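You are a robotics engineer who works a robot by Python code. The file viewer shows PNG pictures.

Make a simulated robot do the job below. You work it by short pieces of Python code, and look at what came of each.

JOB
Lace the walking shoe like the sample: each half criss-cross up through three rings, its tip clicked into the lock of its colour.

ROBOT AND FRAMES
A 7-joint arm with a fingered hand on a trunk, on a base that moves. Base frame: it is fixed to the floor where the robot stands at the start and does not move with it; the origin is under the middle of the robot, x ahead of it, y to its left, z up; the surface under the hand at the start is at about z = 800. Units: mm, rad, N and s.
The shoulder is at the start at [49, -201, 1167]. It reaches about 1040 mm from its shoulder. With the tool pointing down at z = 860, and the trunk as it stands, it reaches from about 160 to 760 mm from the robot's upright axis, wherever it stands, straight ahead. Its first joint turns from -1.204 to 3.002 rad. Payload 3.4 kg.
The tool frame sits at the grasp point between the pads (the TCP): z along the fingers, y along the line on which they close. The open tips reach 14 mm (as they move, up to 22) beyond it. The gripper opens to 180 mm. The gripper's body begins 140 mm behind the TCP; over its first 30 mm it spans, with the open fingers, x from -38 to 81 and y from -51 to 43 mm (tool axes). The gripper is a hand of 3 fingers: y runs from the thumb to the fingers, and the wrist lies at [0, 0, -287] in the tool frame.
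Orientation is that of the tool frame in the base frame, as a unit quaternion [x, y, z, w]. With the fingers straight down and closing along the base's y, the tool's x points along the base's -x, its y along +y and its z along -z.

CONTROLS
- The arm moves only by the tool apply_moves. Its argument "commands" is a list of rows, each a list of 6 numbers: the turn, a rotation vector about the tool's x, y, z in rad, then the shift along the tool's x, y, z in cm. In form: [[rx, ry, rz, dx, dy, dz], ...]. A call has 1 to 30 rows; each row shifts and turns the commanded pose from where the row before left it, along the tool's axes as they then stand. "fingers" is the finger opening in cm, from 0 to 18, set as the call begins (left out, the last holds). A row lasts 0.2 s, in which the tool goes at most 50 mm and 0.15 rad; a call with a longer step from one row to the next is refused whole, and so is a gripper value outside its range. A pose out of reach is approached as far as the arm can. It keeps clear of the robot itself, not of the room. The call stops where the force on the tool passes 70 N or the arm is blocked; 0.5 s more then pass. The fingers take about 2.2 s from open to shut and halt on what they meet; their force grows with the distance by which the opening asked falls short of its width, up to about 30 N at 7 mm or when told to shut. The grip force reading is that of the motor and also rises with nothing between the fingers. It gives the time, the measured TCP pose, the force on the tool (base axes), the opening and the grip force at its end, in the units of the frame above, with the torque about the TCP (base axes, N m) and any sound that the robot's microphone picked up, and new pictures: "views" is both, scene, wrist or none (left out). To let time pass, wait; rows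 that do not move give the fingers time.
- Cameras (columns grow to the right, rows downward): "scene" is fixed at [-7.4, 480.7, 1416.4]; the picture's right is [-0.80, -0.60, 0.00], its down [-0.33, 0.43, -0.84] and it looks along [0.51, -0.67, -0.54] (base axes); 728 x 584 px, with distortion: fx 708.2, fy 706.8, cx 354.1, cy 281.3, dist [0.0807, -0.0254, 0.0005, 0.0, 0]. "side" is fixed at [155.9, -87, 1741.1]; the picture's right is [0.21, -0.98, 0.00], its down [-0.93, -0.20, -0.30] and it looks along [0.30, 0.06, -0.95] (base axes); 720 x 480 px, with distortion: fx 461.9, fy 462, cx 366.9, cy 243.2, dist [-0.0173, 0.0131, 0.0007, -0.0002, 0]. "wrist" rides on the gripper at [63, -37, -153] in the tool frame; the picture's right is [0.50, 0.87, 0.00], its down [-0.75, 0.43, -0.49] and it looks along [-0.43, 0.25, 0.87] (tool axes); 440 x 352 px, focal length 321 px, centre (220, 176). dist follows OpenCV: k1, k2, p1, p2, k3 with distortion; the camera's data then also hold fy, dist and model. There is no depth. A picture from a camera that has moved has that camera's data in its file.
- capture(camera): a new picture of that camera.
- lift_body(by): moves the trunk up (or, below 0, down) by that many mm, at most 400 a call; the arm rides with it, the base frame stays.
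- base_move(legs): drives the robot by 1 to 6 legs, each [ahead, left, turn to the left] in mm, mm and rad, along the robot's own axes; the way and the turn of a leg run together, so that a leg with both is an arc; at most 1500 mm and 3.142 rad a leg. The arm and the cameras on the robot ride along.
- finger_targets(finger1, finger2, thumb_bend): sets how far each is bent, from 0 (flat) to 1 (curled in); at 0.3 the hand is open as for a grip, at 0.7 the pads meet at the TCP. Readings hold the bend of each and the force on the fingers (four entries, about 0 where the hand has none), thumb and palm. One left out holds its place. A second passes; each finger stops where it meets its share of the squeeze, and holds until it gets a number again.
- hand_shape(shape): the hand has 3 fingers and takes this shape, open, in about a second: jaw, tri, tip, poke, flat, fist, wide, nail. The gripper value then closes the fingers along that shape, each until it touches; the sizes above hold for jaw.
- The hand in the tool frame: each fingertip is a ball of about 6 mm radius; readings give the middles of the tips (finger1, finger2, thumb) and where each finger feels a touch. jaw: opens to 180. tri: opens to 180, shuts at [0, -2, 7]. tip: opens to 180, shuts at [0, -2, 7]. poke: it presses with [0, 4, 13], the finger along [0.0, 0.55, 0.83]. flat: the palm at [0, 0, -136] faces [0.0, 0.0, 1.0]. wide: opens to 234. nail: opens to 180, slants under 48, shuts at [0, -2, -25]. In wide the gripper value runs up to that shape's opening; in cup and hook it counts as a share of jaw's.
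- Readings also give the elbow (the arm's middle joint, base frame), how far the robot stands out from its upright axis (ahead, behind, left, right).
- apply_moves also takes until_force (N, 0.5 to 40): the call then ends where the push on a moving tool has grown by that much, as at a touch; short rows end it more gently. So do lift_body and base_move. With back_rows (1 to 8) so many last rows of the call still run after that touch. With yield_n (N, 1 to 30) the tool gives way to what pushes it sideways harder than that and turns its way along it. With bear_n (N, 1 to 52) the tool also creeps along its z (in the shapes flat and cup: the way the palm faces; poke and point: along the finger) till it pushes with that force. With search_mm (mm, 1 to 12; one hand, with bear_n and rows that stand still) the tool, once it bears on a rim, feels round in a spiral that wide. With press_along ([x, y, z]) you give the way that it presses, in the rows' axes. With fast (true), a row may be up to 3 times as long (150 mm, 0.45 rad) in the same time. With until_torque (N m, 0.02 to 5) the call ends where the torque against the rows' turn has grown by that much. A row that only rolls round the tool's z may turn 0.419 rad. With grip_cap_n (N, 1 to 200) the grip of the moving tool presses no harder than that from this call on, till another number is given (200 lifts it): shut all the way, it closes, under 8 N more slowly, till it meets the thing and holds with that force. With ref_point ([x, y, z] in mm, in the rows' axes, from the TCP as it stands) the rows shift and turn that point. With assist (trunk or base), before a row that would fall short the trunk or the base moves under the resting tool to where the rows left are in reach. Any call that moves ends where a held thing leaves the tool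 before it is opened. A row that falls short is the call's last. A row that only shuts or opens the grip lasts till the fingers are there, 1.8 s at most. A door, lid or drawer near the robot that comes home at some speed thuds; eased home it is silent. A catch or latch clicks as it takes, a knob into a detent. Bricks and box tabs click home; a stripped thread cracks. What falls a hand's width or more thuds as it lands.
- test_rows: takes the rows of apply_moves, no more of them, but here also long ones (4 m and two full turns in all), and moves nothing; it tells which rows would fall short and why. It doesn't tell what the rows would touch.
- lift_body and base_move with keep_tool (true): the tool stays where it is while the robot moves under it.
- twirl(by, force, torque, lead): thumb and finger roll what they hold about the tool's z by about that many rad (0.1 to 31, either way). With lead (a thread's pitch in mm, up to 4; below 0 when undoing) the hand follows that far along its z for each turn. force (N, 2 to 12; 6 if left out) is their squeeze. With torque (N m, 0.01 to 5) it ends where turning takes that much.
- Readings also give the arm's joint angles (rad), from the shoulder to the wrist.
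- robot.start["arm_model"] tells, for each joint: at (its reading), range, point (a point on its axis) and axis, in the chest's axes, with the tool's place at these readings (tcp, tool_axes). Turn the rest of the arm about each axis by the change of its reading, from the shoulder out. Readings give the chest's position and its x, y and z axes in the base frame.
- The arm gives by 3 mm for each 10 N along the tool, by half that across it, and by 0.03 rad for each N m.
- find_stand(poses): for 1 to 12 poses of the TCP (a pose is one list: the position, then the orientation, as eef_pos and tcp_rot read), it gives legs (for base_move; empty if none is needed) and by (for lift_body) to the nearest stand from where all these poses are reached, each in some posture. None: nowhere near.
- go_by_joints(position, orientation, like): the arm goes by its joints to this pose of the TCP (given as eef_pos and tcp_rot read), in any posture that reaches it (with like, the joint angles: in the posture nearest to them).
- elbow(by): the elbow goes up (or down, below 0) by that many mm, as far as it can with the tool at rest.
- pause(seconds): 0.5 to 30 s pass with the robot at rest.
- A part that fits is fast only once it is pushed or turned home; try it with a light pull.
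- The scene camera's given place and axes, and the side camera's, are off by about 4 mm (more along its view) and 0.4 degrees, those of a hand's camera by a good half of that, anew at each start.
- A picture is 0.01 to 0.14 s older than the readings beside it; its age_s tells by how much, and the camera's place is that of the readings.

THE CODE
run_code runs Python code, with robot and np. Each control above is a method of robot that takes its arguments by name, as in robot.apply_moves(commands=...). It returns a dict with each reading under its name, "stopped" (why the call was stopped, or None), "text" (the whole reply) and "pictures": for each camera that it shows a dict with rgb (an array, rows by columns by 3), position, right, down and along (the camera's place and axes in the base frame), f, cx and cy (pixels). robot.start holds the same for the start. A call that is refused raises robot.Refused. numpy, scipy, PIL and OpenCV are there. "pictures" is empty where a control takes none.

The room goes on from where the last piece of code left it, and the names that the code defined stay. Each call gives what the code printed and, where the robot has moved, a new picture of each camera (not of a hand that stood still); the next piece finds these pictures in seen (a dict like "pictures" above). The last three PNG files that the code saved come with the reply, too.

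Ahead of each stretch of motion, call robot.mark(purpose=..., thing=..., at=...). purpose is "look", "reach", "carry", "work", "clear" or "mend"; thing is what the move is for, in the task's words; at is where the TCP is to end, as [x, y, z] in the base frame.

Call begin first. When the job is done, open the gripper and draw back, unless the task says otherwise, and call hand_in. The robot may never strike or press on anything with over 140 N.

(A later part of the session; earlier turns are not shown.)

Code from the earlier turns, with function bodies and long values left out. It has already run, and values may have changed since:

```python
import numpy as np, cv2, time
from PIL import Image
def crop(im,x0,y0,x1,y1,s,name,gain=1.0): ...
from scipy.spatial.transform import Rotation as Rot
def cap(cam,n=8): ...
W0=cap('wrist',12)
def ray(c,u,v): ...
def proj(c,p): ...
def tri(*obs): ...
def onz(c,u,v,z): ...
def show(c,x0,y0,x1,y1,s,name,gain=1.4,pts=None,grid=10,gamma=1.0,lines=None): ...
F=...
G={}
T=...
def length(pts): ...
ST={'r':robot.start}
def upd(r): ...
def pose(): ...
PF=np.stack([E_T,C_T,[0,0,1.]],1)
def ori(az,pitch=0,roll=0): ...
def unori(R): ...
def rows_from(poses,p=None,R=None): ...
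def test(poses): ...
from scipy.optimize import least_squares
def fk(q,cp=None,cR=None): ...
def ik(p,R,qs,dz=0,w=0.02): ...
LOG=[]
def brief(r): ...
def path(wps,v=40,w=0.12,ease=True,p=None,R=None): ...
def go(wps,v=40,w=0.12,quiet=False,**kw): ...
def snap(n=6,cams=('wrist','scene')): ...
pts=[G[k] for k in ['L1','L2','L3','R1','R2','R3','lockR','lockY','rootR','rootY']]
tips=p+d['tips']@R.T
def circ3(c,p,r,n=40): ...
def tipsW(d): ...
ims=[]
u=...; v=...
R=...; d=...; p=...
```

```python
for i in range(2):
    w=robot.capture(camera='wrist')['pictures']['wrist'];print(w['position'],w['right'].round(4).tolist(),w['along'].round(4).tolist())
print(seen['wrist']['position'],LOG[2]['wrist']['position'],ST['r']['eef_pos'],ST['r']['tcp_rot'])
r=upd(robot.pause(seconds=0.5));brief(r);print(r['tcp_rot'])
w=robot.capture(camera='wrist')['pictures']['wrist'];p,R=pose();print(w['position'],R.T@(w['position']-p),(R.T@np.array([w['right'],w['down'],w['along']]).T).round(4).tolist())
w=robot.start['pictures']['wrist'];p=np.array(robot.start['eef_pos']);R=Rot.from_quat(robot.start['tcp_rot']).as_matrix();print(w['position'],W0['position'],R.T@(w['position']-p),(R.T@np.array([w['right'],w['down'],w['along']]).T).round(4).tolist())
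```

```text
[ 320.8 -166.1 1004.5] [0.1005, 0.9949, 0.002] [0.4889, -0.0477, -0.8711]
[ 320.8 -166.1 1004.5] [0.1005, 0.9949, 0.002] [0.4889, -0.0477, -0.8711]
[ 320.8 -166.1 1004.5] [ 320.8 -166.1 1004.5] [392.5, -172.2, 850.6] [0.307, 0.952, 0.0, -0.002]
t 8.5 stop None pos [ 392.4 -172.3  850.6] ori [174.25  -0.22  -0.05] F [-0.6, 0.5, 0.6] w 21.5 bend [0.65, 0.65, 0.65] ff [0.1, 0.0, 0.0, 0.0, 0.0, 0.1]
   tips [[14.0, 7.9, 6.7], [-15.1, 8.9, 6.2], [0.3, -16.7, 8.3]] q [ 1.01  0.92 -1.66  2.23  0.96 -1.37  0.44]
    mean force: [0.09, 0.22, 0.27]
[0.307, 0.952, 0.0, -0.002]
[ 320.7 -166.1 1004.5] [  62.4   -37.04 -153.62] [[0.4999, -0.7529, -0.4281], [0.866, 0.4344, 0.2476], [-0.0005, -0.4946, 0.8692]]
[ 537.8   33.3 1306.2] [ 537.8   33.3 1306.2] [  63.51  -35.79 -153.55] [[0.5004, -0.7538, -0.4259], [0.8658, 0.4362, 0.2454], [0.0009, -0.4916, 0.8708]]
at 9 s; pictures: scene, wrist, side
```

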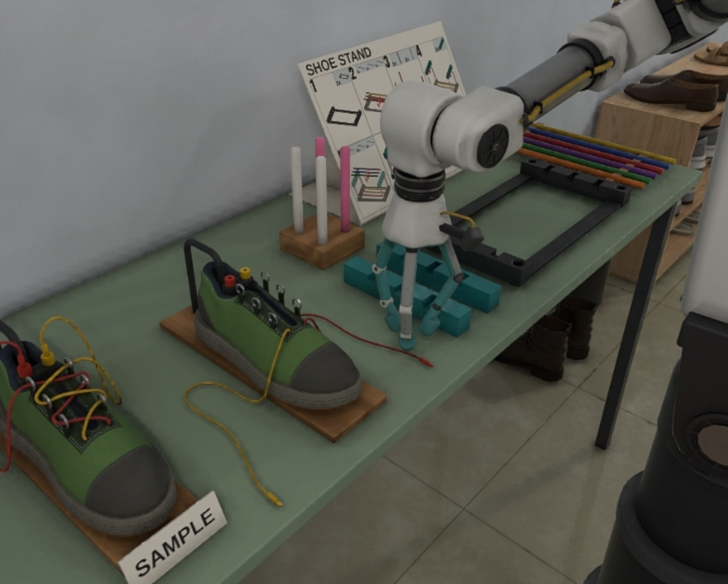

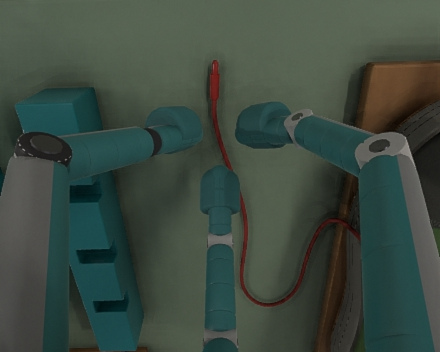

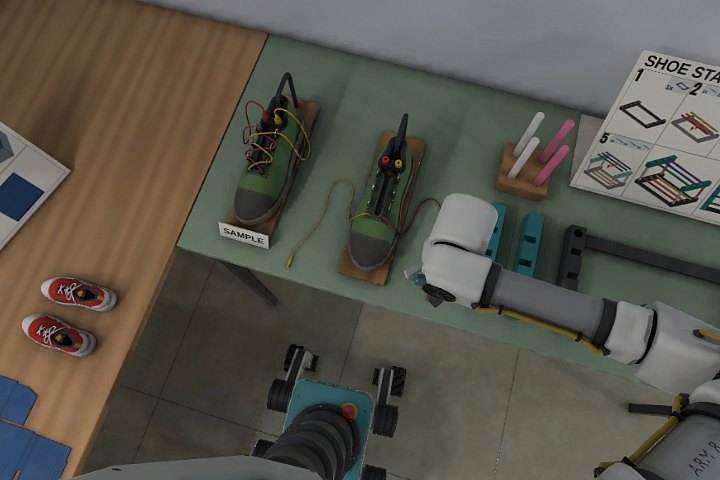

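```python
MOUNT=np.array([63.2,-36.7,-153.7])
MR=np.array([[0.5,-0.7535,-0.427],[0.866,0.435,0.2465],[0,-0.493,0.870]]);u_,s_,vt_=np.linalg.svd(MR);MR=u_@vt_
def camR(c): 
    M=np.array([c['right'],c['down'],c['along']],float).T;u,s,vt=np.linalg.svd(M);return u@vt
def toolpose(w):
    R=camR(w)@MR.T;return np.array(w['position'])-R@MOUNT,R
CAL={k:np.zeros(6) for k in ['wrist','scene','side']}
def cc(c,name,cal=None):
    x=(cal or CAL)[name];M=camR(c);q=dict(c)
    q['position']=np.array(c['position'],float)+M@x[:3];M2=M@Rot.from_rotvec(x[3:]).as_matrix()
    q['right'],q['down'],q['along']=M2.T;return q
def C(i,name): return cc(LOG[i][name],name)
OBS=[]  # (feature, snap, cam, u, v, sigma)
for k,(a,b) in {**F,**T}.items():
    s=0.8 if k[:4]=='root' or k in T else 0.5
    OBS+=[(k,0,'scene',*a,s),(k,0,'side',*b,s*1.3)]
for k,uv in {'R1':(245.3,142.0),'R2':(236.5,177.8),'L1':(294.2,152.8),'L2':(284.2,187.8),'L3':(274.8,219.5),'lockR':(255.8,244.7),'rootR':(260.8,113.3),'rootY':(290.5,121)}.items(): OBS.append((k,1,'wrist',*uv,0.8))
OBS+=[('Rtip',2,'wrist',214.4,59.5,.8),('Rback',2,'wrist',213.5,99.5,.8),('lockR',0,'wrist',143.3,6.5,1.0)]
# known points: (snap, cam, point, u, v, sigma)
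KN=[]
def ball(i,j,t=None):
    p,R=toolpose(LOG[i]['wrist']);return p+R@(LOG[i]['tips'][j] if t is None else np.array(t))
KN+=[(0,'scene',ball(0,1),36,127.8,1),(0,'scene',ball(0,2),198,109.3,1),(1,'scene',ball(1,1),288.7,238.8,1),(1,'scene',ball(1,2),360.8,237.7,1),(2,'scene',ball(2,2,[0,-16,7]),421.8,327.5,1)]
KN+=[(0,'wrist',ball(0,1),219.3,273.8,1),(1,'wrist',ball(1,1),220.5,222.7,1),(2,'wrist',ball(2,1,[-14,8,7]),219.3,174.2,1.2),(0,'wrist',ball(0,0),392.7,55.5,1.5),(0,'wrist',ball(0,2),43.8,55.5,1.5),(1,'wrist',ball(1,0),306.3,102,1.5),(1,'wrist',ball(1,2),129.8,102.3,1.5)]
def BA(verbose=True):
    names=sorted({o[0] for o in OBS});cams=['wrist','scene','side']
    ws=sorted({o[1] for o in OBS if o[2]=='wrist'})
    for n in names:
        if n not in G: G[n]=tri(*[(C(o[1],o[2]),o[3],o[4]) for o in OBS if o[0]==n])[0]
    x0=np.r_[np.concatenate([CAL[c] for c in cams]),np.concatenate([G[n] for n in names])]
    sg={'wrist':np.r_[[1.5,1.5,2.5],[0.003]*3],'scene':np.r_[[3,3,5],[0.005]*3],'side':np.r_[[3,3,5],[0.005]*3]}
    def f(x):
        cal={c:x[6*i:6*i+6] for i,c in enumerate(cams)};X=dict(zip(names,x[18:].reshape(-1,3)));cache={}
        def cam(i,c):
            if (i,c) not in cache: cache[i,c]=cc(LOG[i][c],c,cal)
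            return cache[i,c]
        res=[(proj(cam(i,c),X[n])-[u,v])/s for n,i,c,u,v,s in OBS]+[(proj(cam(i,c),p)-[u,v])/s for i,c,p,u,v,s in KN]
        return np.r_[np.concatenate(res),np.concatenate([cal[c]/sg[c] for c in cams])]
    s=least_squares(f,x0,x_scale=np.r_[np.tile([1,1,1,.002,.002,.002],3),np.ones(3*len(names))],loss='soft_l1',f_scale=2)
    for i,c in enumerate(cams): CAL[c]=s.x[6*i:6*i+6]
    for n,p in zip(names,s.x[18:].reshape(-1,3)): G[n]=p
    if verbose:
        for c in cams: print(c,CAL[c][:3],np.degrees(CAL[c][3:]))
        for n in names: print(n,G[n])
        r=s.fun[:2*(len(OBS)+len(KN))].reshape(-1,2);print('rms',np.sqrt((r**2).mean()))
        for o,e in zip(OBS+KN,r):
            if np.abs(e).max()>1.5: print('  ',o[:3],e)
BA()
```

```text
wrist [ 0.82 -0.31 -1.75] [-0.   -0.01  0.11]
scene [ 0.96  1.81 -7.02] [-0.23 -0.05 -0.3 ]
side [-0.06  0.72  1.96] [-0.18  0.03 -0.2 ]
L1 [496.44 -16.93 905.56]
L2 [525.68 -19.23 914.97]
L3 [554.67 -21.23 922.63]
R1 [493.75 -58.9  905.41]
R2 [522.74 -60.98 915.13]
R3 [552.11 -63.29 922.1 ]
Rback [ 378.32 -174.84  799.37]
Rtip [ 353.59 -171.52  799.84]
Yback [381.95 123.95 802.  ]
Ystep [365.55 125.95 803.17]
Ytip [356.85 126.62 803.86]
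lockR [584.82 -31.34 923.02]
lockY [583.03 -57.84 923.08]
rootR [473.18 -49.   888.48]
rootY [474.87 -23.35 890.4 ]
rms 0.39875164538040214
at 9 s; pictures: none, as the robot has not moved
```

```python
cS,cD,cW=C(0,'scene'),C(0,'side'),C(1,'wrist')
print('slot end',tri((cS,295.5,325),(cD,376.3,215),(cW,273.8,121.3)))
print('patch FL',tri((cS,286.5,341.3),(cD,363.5,217.5),(cW,302,114.5)))
print('patch FR',tri((cD,386.3,224),(cW,250,100.5)))
print('L1 base',tri((cS,273,328),(cW,292,144.5)), 'L2 base',tri((cS,256.7,314),(cW,282.5,178)),'L3 base',tri((cS,240.5,302),(cW,273,208)))
ax=(G['L3']+G['R3']-G['L1']-G['R1']);ax[2]=0;ax/=np.linalg.norm(ax);lat=np.array([-ax[1],ax[0],0]);UP=np.array([0,0,1.])
print('shoe axis',np.degrees(np.arctan2(ax[1],ax[0])),[np.degrees(np.arctan2(*(G['L'+k]-G['R'+k])[1::-1])) for k in '123'])
def ringpts(c,r,n=40):
    t=np.linspace(0,2*np.pi,n);return c+r*(np.outer(np.cos(t),ax)+np.outer(np.sin(t),UP))
RN=['L1','L2','L3','R1','R2','R3']
show(cS,225,262,315,345,13,'a.png',1.6,lines=[proj(cS,ringpts(G[k],7)) for k in RN])
show(cW,215,95,315,255,7,'b.png',1.8,lines=[proj(cW,ringpts(G[k],7)) for k in RN])
```

```text
slot end (array([477.59, -37.09, 891.8 ]), [0.2, 0.7, 0.5])
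patch FL (array([470.46, -12.9 , 883.98]), [0.5, 0.3, 0.8])
patch FR (array([464.01, -60.06, 890.73]), [0.6, 0.6])
L1 base (array([495.51, -16.09, 891.07]), [0.4, 0.4]) L2 base (array([524.97, -18.02, 898.7 ]), [0.0, 0.0]) L3 base (array([554.78, -19.82, 903.55]), [0.1, 0.1])
shoe axis -4.260265252183292 [np.float64(86.33778525060677), np.float64(85.97462611998988), np.float64(86.51991680713883)]
at 9 s; pictures: a.png, b.png
```

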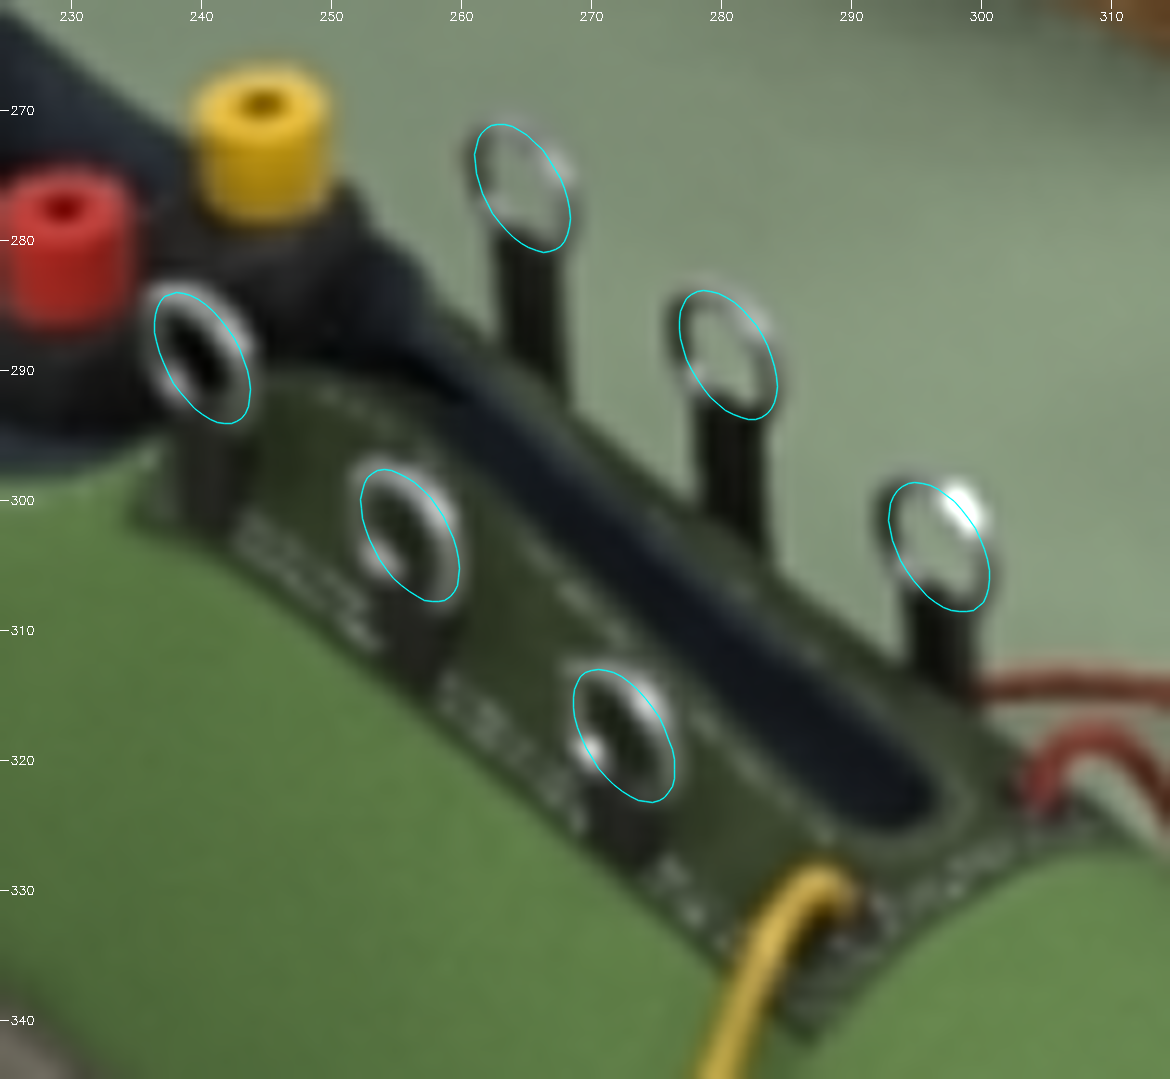

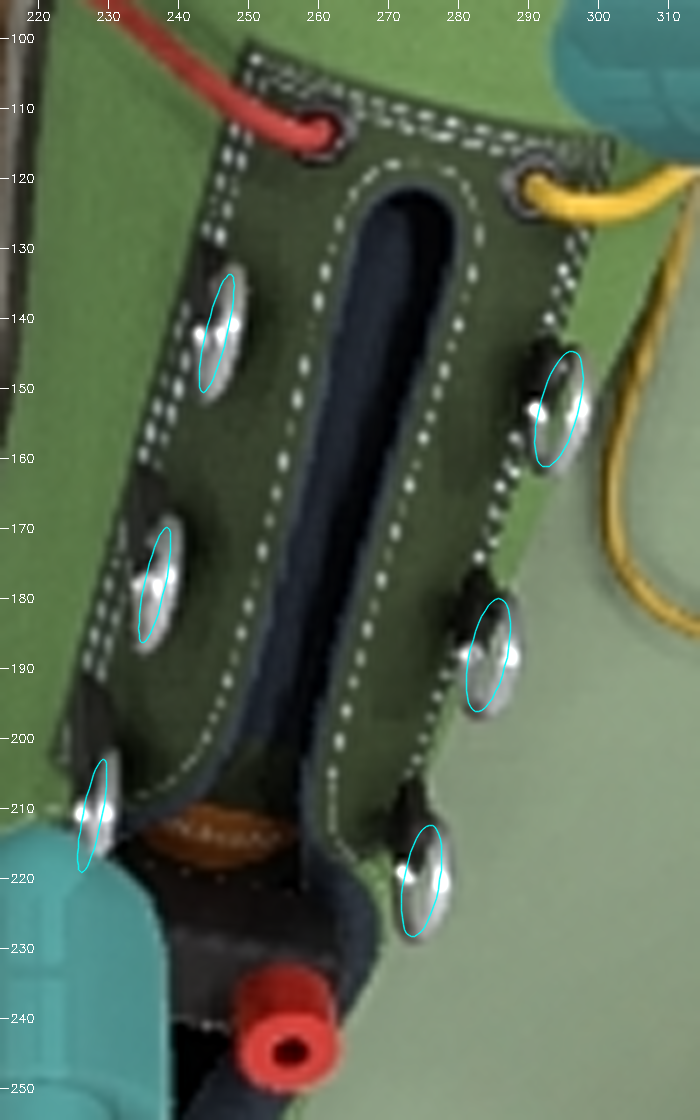

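```python
r=upd(robot.finger_targets(finger2=0.18));brief(r)
def tcp_for(pin,R,e=5.2,z=7.0): return np.array(pin,float)-R@PF@np.array([e,0,z])
dirR=G['Rtip']-G['Rback'];dirR[2]=0;dirR/=np.linalg.norm(dirR)
Rg=ori(np.degrees(np.arctan2(dirR[1],dirR[0])))
pin=G['Rback']+4*dirR;pin[2]=819
r=go([(tcp_for(pin,Rg),Rg)],v=15)
d=snap(8)
w=C(-1,'wrist');p,R=toolpose(d['wrist']);print(p,unori(R))
tp=[p+R@t for t in d['tips']]
show(w,160,50,280,170,9,'a.png',1.8,pts=proj(w,[G['Rtip'],G['Rback']]),lines=[circ3(w,tp[0],6.5),circ3(w,tp[2],6.5)])
s=C(-1,'scene');u,v=proj(s,p)
show(s,u-70,v-50,u+40,v+40,10,'b.png',1.5,lines=[circ3(s,t,6.5) for t in tp])
```

```text
t 9.9 stop None pos [ 392.5 -172.3  850.7] ori [174.25  -0.22  -0.05] F [-0.8, -0.4, 0.3] w 14.5 bend [0.65, 0.26, 0.65] ff [0.0, 0.0, 0.1, 0.1, 0.1, 0.0]
   tips [[14.0, 7.9, 6.7], [-88.4, 51.2, 4.3], [0.3, -16.7, 8.3]] q [ 1.01  0.92 -1.66  2.23  0.96 -1.37  0.44]
    mean force: [0.0, -0.04, -0.06]
t 11.0 stop None pos [ 380.3 -174.8  826.6] ori [172.55   0.18   0.27] F [-0.1, 0.0, 0.2] w 14.5 bend [0.65, 0.18, 0.65] ff [0.1, 0.1, 0.1, 0.0, 0.0, 0.1]
   tips [[14.0, 7.9, 6.7], [-99.0, 56.4, 0.2], [0.3, -16.7, 8.3]] q [ 0.97  0.92 -1.7   2.21  0.89 -1.34  0.49]
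    joints allow a turn about the tool's z of: [3.316, -3.84]
snap 3
[ 379.75 -173.51  826.26] [172.45  -0.03   0.15]
at 11 s; pictures: scene, wrist, side, a.png, b.png
```

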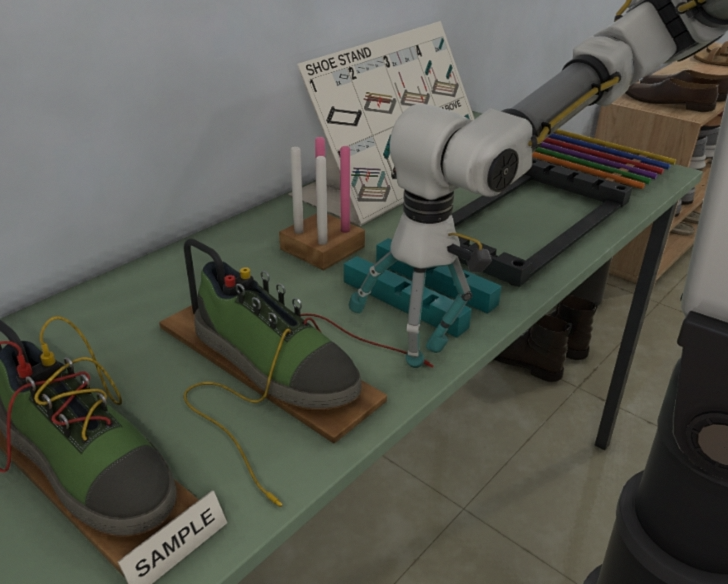

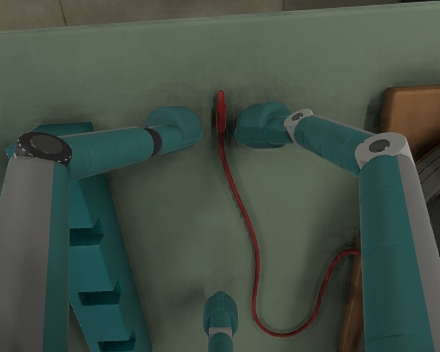

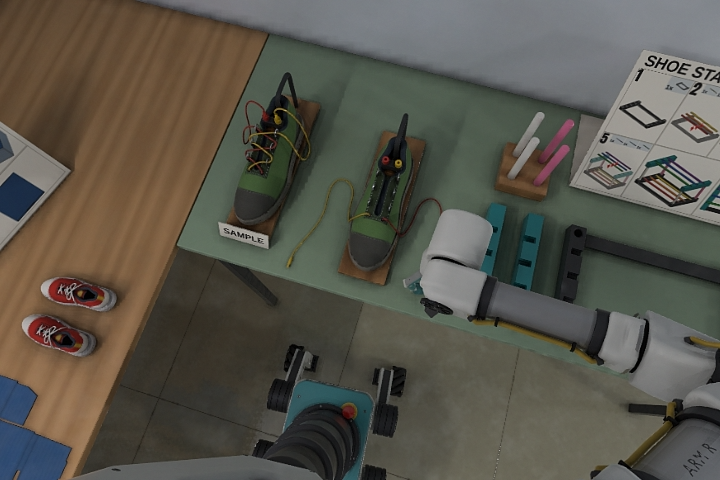

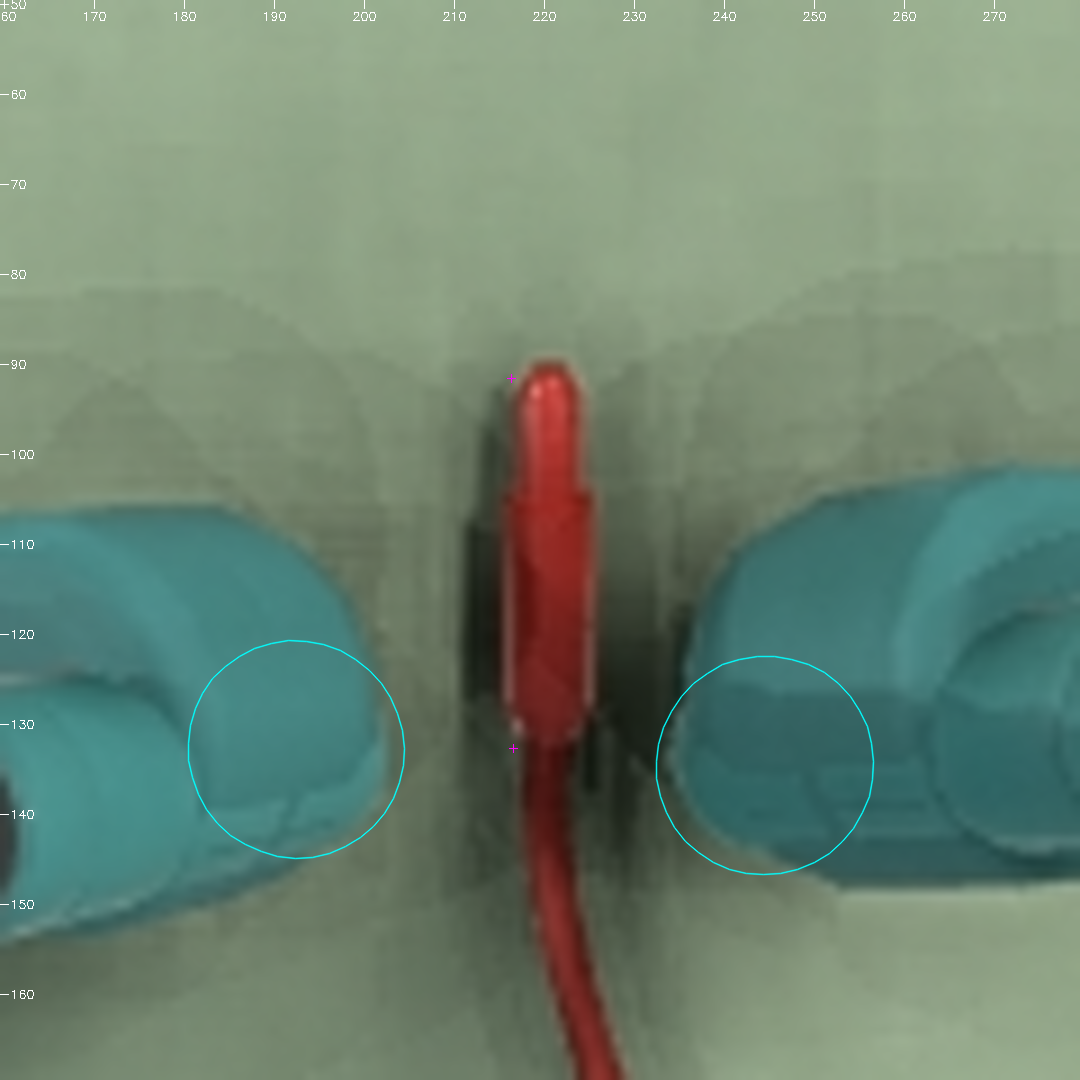

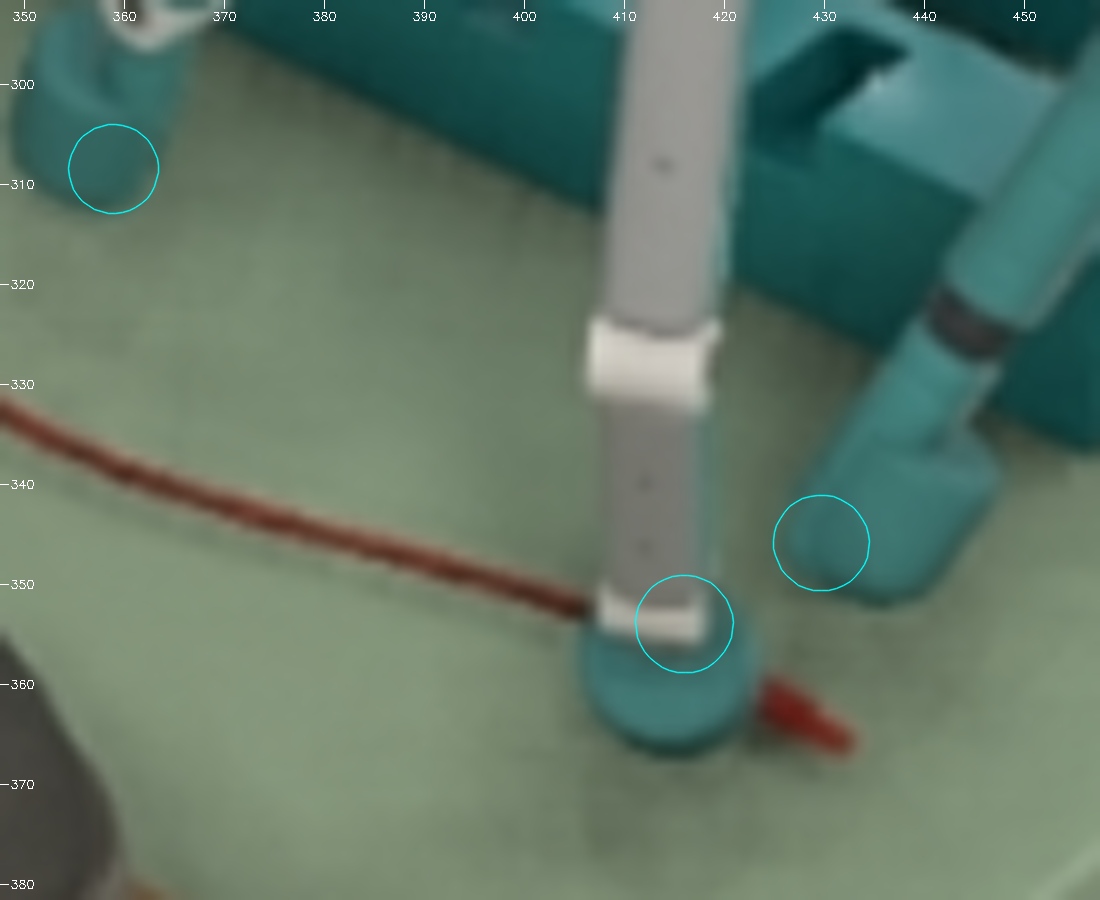

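```python
def wcam_pf():
    """wrist camera expressed in the pinch frame (e,c,z)"""
    M=PF.T@MR;c={'position':PF.T@MOUNT,'right':M[:,0],'down':M[:,1],'along':M[:,2],'f':321.4,'cx':220.,'cy':176.}
    return cc(c,'wrist')
WP=wcam_pf();print(WP)
for z in (25,27): print(onz(WP,220.5,131,z),onz(WP,220.6,89.5,z),onz(WP,220.5,104.5,z))
def rel(de=0,dc=0,dz=0):
    p,R=pose();return p+R@PF@np.array([de,dc,dz]),R
b=onz(WP,220.5,131,27)
p,R=pose()
tgt,_=rel(b[0]+4-5.2,1.0,0)
rows=rows_from([(tgt+[0,0,-4],R)]+[(tgt+[0,0,-4-2*i],R) for i in range(1,10)])
r=upd(robot.apply_moves(commands=rows,until_force=2.5));brief(r)
d=snap(6)
w=C(-1,'wrist');p,R=toolpose(d['wrist']);print(p,unori(R))
tp=[p+R@t for t in d['tips']]
show(w,160,70,280,190,9,'a.png',1.8,lines=[circ3(w,tp[0],6.5),circ3(w,tp[2],6.5)])
s=C(-1,'scene');u,v=proj(s,p)
show(s,u-40,v-40,u+40,v+30,12,'b.png',1.5,lines=[circ3(s,t,6.5) for t in tp])
```

```text
{'position': array([  74.22,    0.63, -155.07]), 'right': array([-0.,  1., -0.]), 'down': array([-0.87, -0.  , -0.49]), 'along': array([-0.49, -0.  ,  0.87]), 'f': 321.4, 'cx': 220.0, 'cy': 176.0}
[ 3.03  0.95 25.  ] [27.73  1.03 25.  ] [19.17  0.97 25.  ]
[ 2.24  0.96 27.  ] [27.21  1.04 27.  ] [18.56  0.97 27.  ]
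t 13.0 stop stopped in row 7: the force on the tool changed by as much as was asked; the commanded pose now lies on the row's line, as far along as the tool got pos [ 379.1 -173.9  814. ] ori [172.55   0.07   0.25] F [0.1, -0.2, 0.1] w 14.5 bend [0.65, 0.18, 0.65] ff [0.2, 0.0, 0.0, 0.0, 0.3, 0.1]
   tips [[14.0, 7.9, 6.7], [-99.0, 56.4, 0.2], [0.3, -16.7, 8.3]] q [ 0.95  0.91 -1.71  2.19  0.87 -1.32  0.48]
    joints allow a turn about the tool's z of: [3.84, -3.84] | stopped in row 7: the force on the tool changed by as much as was asked; the commanded pose now lies on the row's line, as far along as the tool got
snap 4
[ 380.   -175.39  815.02] [172.42   0.01   0.27]
at 13 s; pictures: scene, wrist, side, a.png, b.png
```

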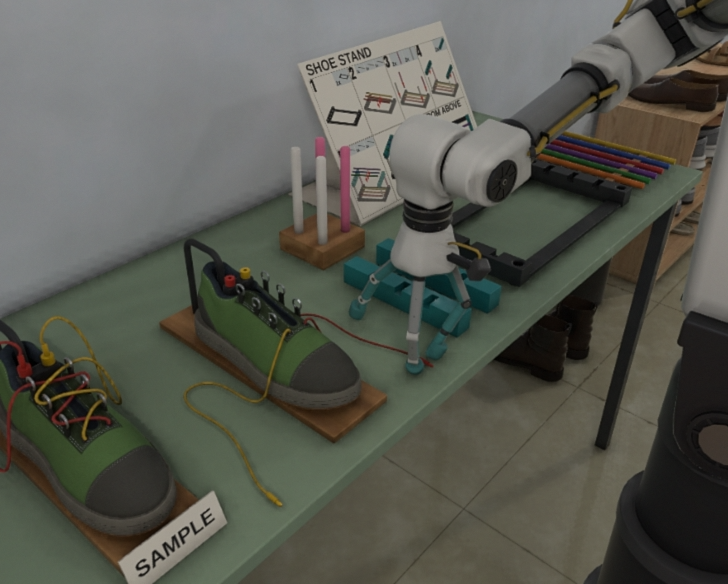

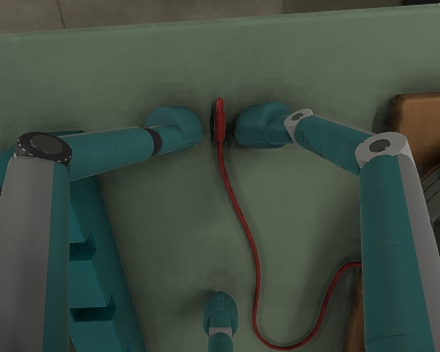

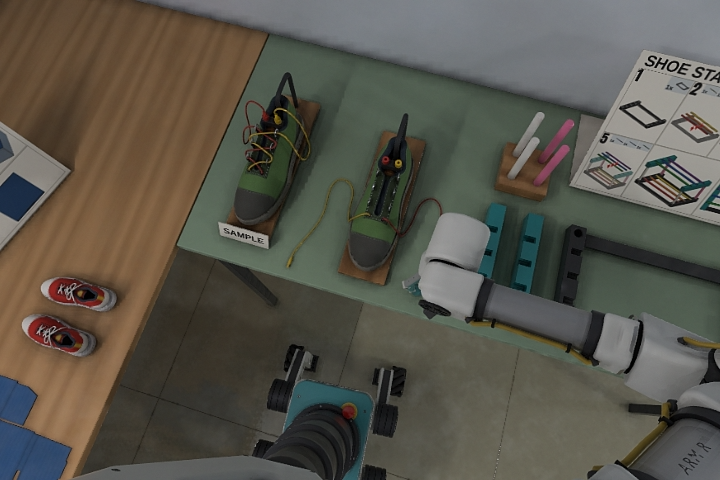

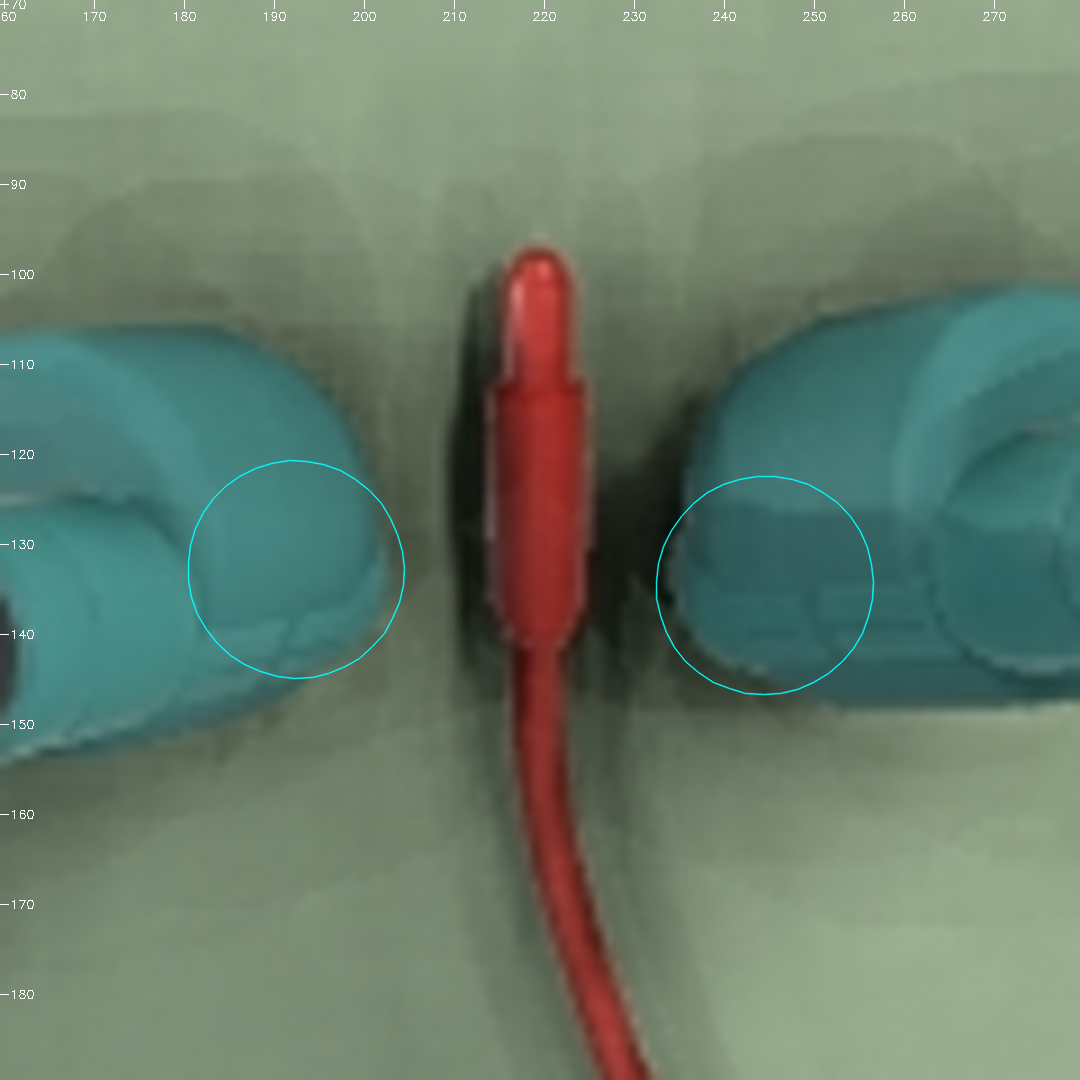

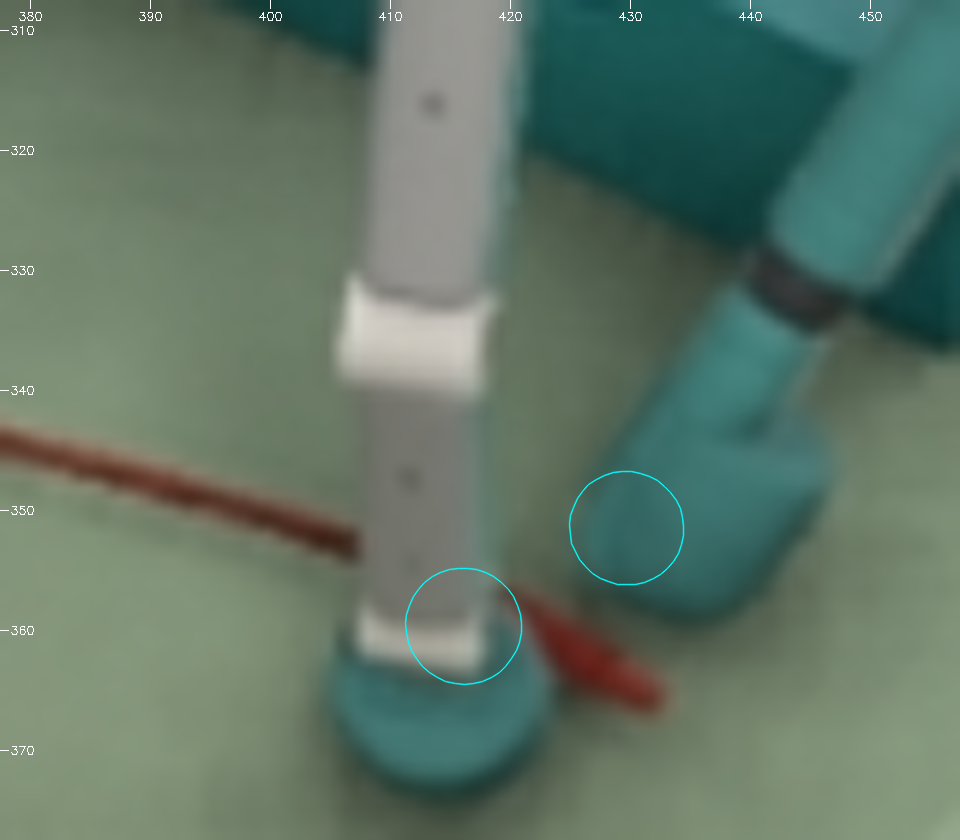

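```python
p,R=pose()
r=upd(robot.apply_moves(commands=[[0,0,0,0,0,0.09],[0]*6,[0]*6,[0]*6],grip_cap_n=12));brief(r)
r=upd(robot.finger_targets(finger1=0.715,thumb_bend=0.715));brief(r);print(r['gripper_force'])
d=snap(4)
def wview(i=-1,box=(160,70,280,190),s=8,name='a.png',**k): return show(C(i,'wrist'),*box,s,name,1.8,**k)
wview()
```

```text
t 13.8 stop None pos [ 377.9 -173.   814.8] ori [172.55   0.18   0.27] F [1.0, -0.5, 0.8] w 15.0 bend [0.65, 0.18, 0.65] ff [0.1, 0.0, 0.1, 0.0, 0.3, 0.0]
   tips [[15.5, 8.3, 6.9], [-99.0, 56.4, 0.2], [0.3, -16.7, 8.3]] q [ 0.95  0.91 -1.71  2.19  0.87 -1.32  0.49]
    mean force: [0.11, -0.43, 0.43] | joints allow a turn about the tool's z of: [3.84, -3.84]
t 15.2 stop None pos [ 378.2 -172.8  814.6] ori [172.55   0.18   0.27] F [0.1, 0.8, 1.1] w 0.0 bend [0.7, 0.18, 0.72] ff [6.6, 0.0, 0.1, 0.0, 5.3, 0.0]
   tips [[3.7, 4.8, 6.8], [-99.0, 56.4, 0.2], [-0.2, -2.8, 5.7]] q [ 0.95  0.91 -1.71  2.19  0.87 -1.32  0.48]
    mean force: [-0.27, -0.22, 1.29] | touch: [[4.2, -0.2, 11.0], -, [3.3, -3.3, 11.3]]
6.1
snap 5
at 15 s; pictures: scene, wrist, side, a.png
```

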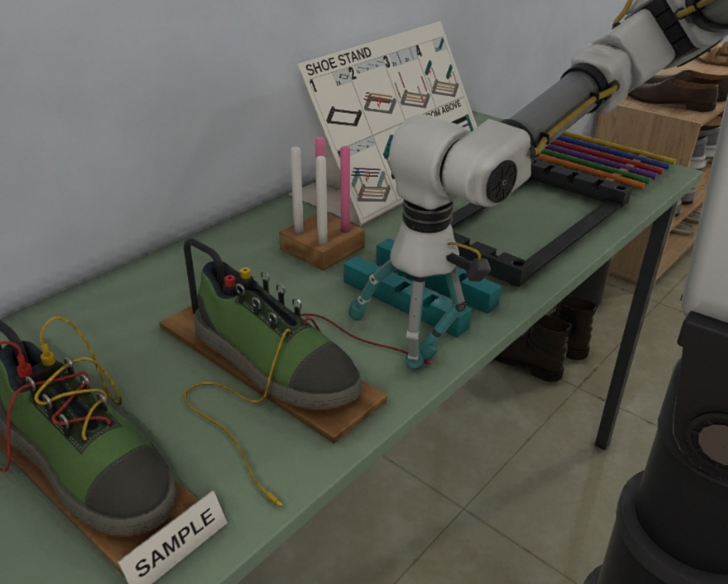

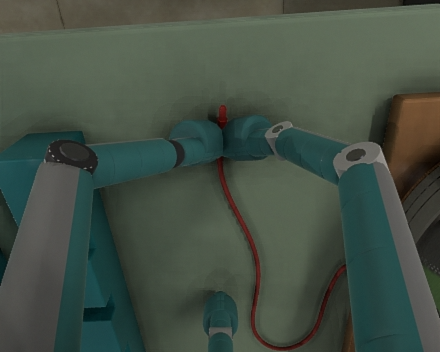

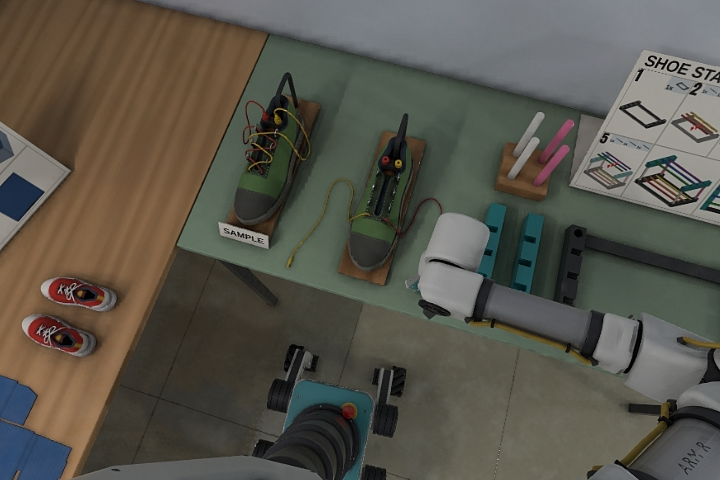

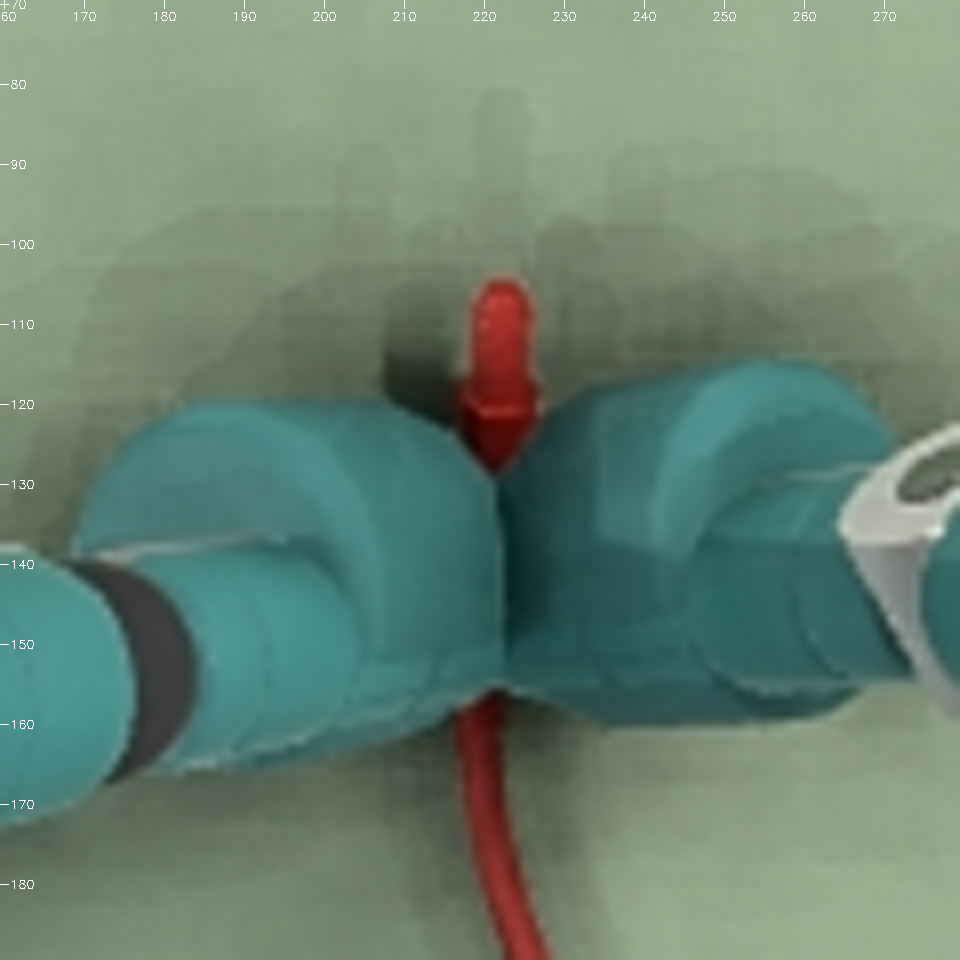

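```python
d=snap(10,('wrist','scene','side'))
ims=[]
for i in (4,6):
    s=C(i,'scene');ims.append(show(s,395,335,455,385,11,None,1.6))
Image.fromarray(np.hstack(ims)).save('a.png')
ims=[wview(i,(195,80,245,170),12,None,gamma=0.7) for i in (4,6)]
Image.fromarray(np.hstack(ims)).save('b.png')
```

```text
snap 6
at 15 s; pictures: a.png, b.png
```

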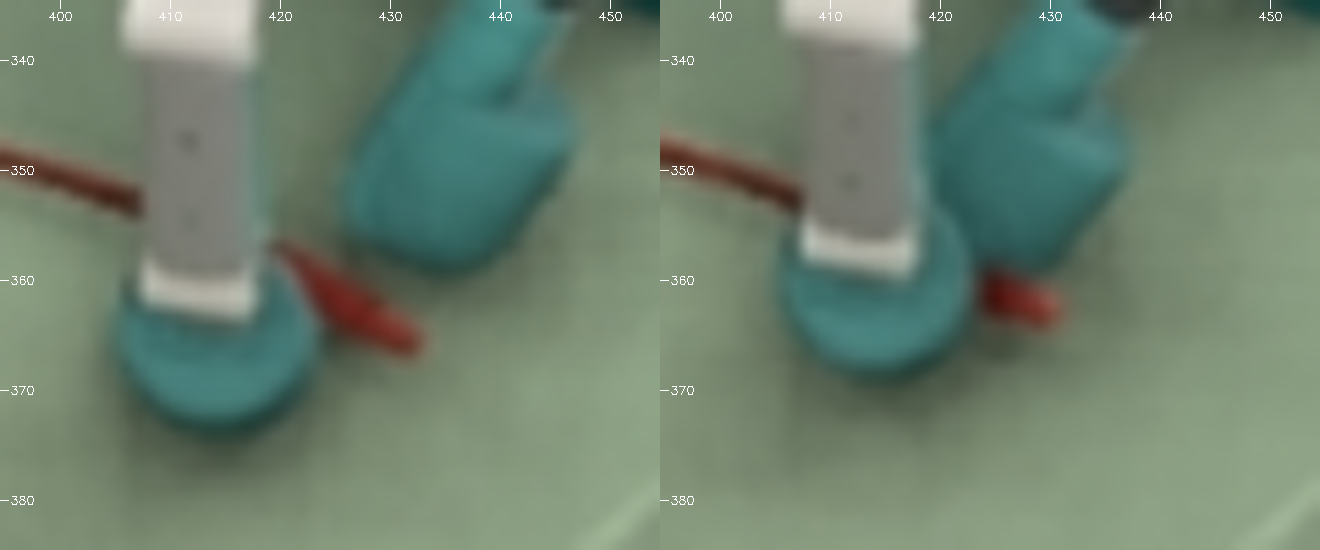

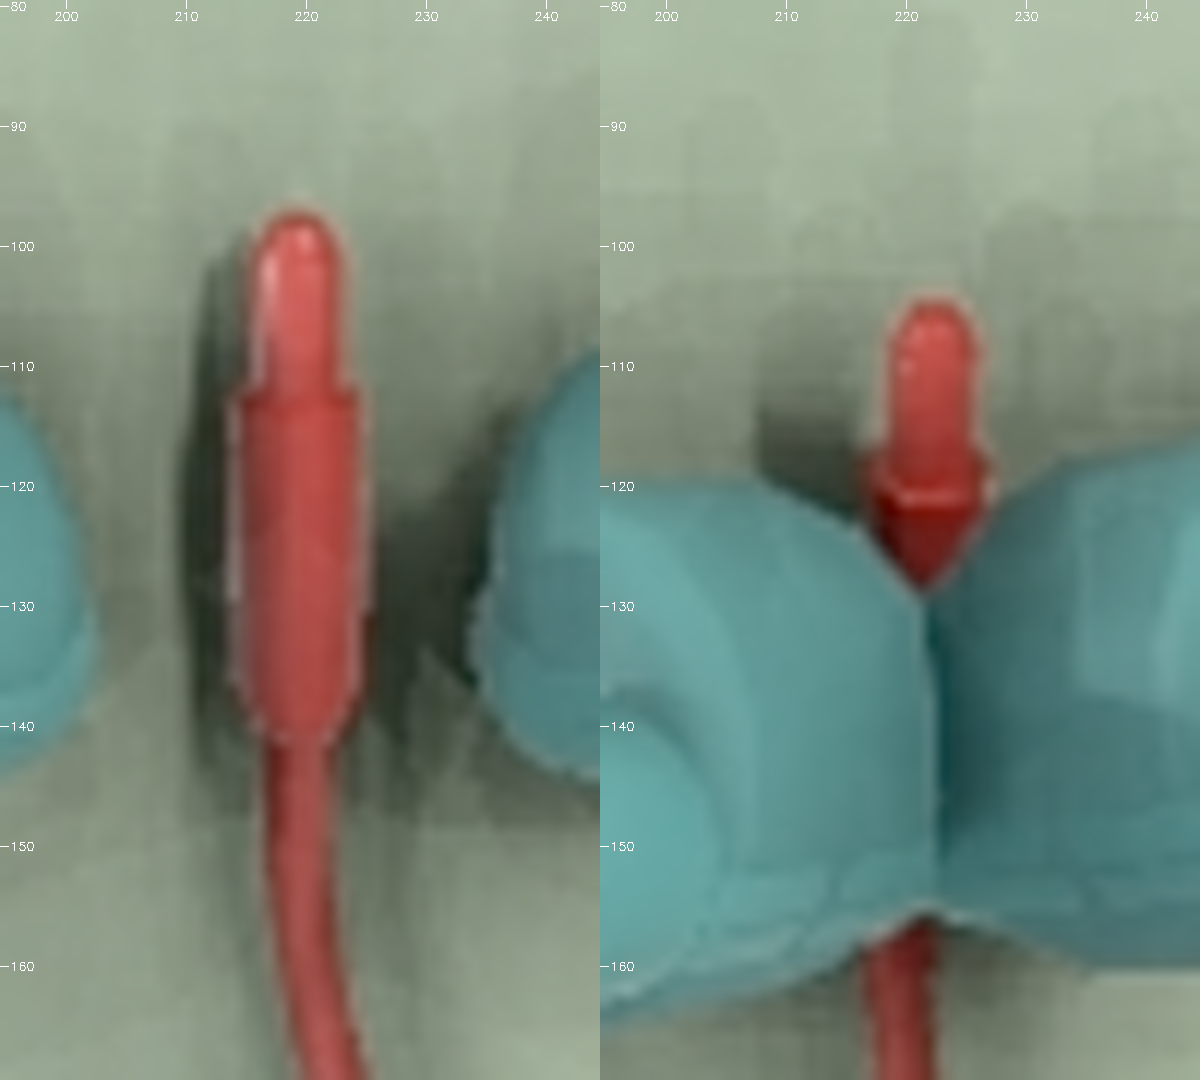

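```python
robot.mark(purpose='carry',thing='red lace tip',at=[490,-45,920])
r=go([(pose()[0]+[0,0,16],pose()[1])],v=6);print(r['gripper_force'])
d=snap(8)
s=C(-1,'scene');show(s,395,325,455,385,11,'a.png',1.6)
wview(-1,(180,80,260,180),10,'b.png',gamma=0.7);
```

```text
t 16.5 stop None pos [ 379.8 -173.6  829. ] ori [172.55   0.07   0.25] F [-1.0, -0.9, 0.7] w 0.0 bend [0.7, 0.18, 0.72] ff [5.8, 0.0, 0.1, 0.0, 5.4, 0.0]
   tips [[6.5, 0.4, 6.7], [-99.0, 56.4, 0.2], [-0.1, -4.9, 5.3]] q [ 0.97  0.92 -1.7   2.22  0.89 -1.35  0.49]
    touch: [[6.1, -3.3, 12.0], -, [2.4, -6.2, 11.9]] | joints allow a turn about the tool's z of: [3.316, -3.84]
5.4
snap 7
at 17 s; pictures: scene, wrist, side, a.png, b.png
```

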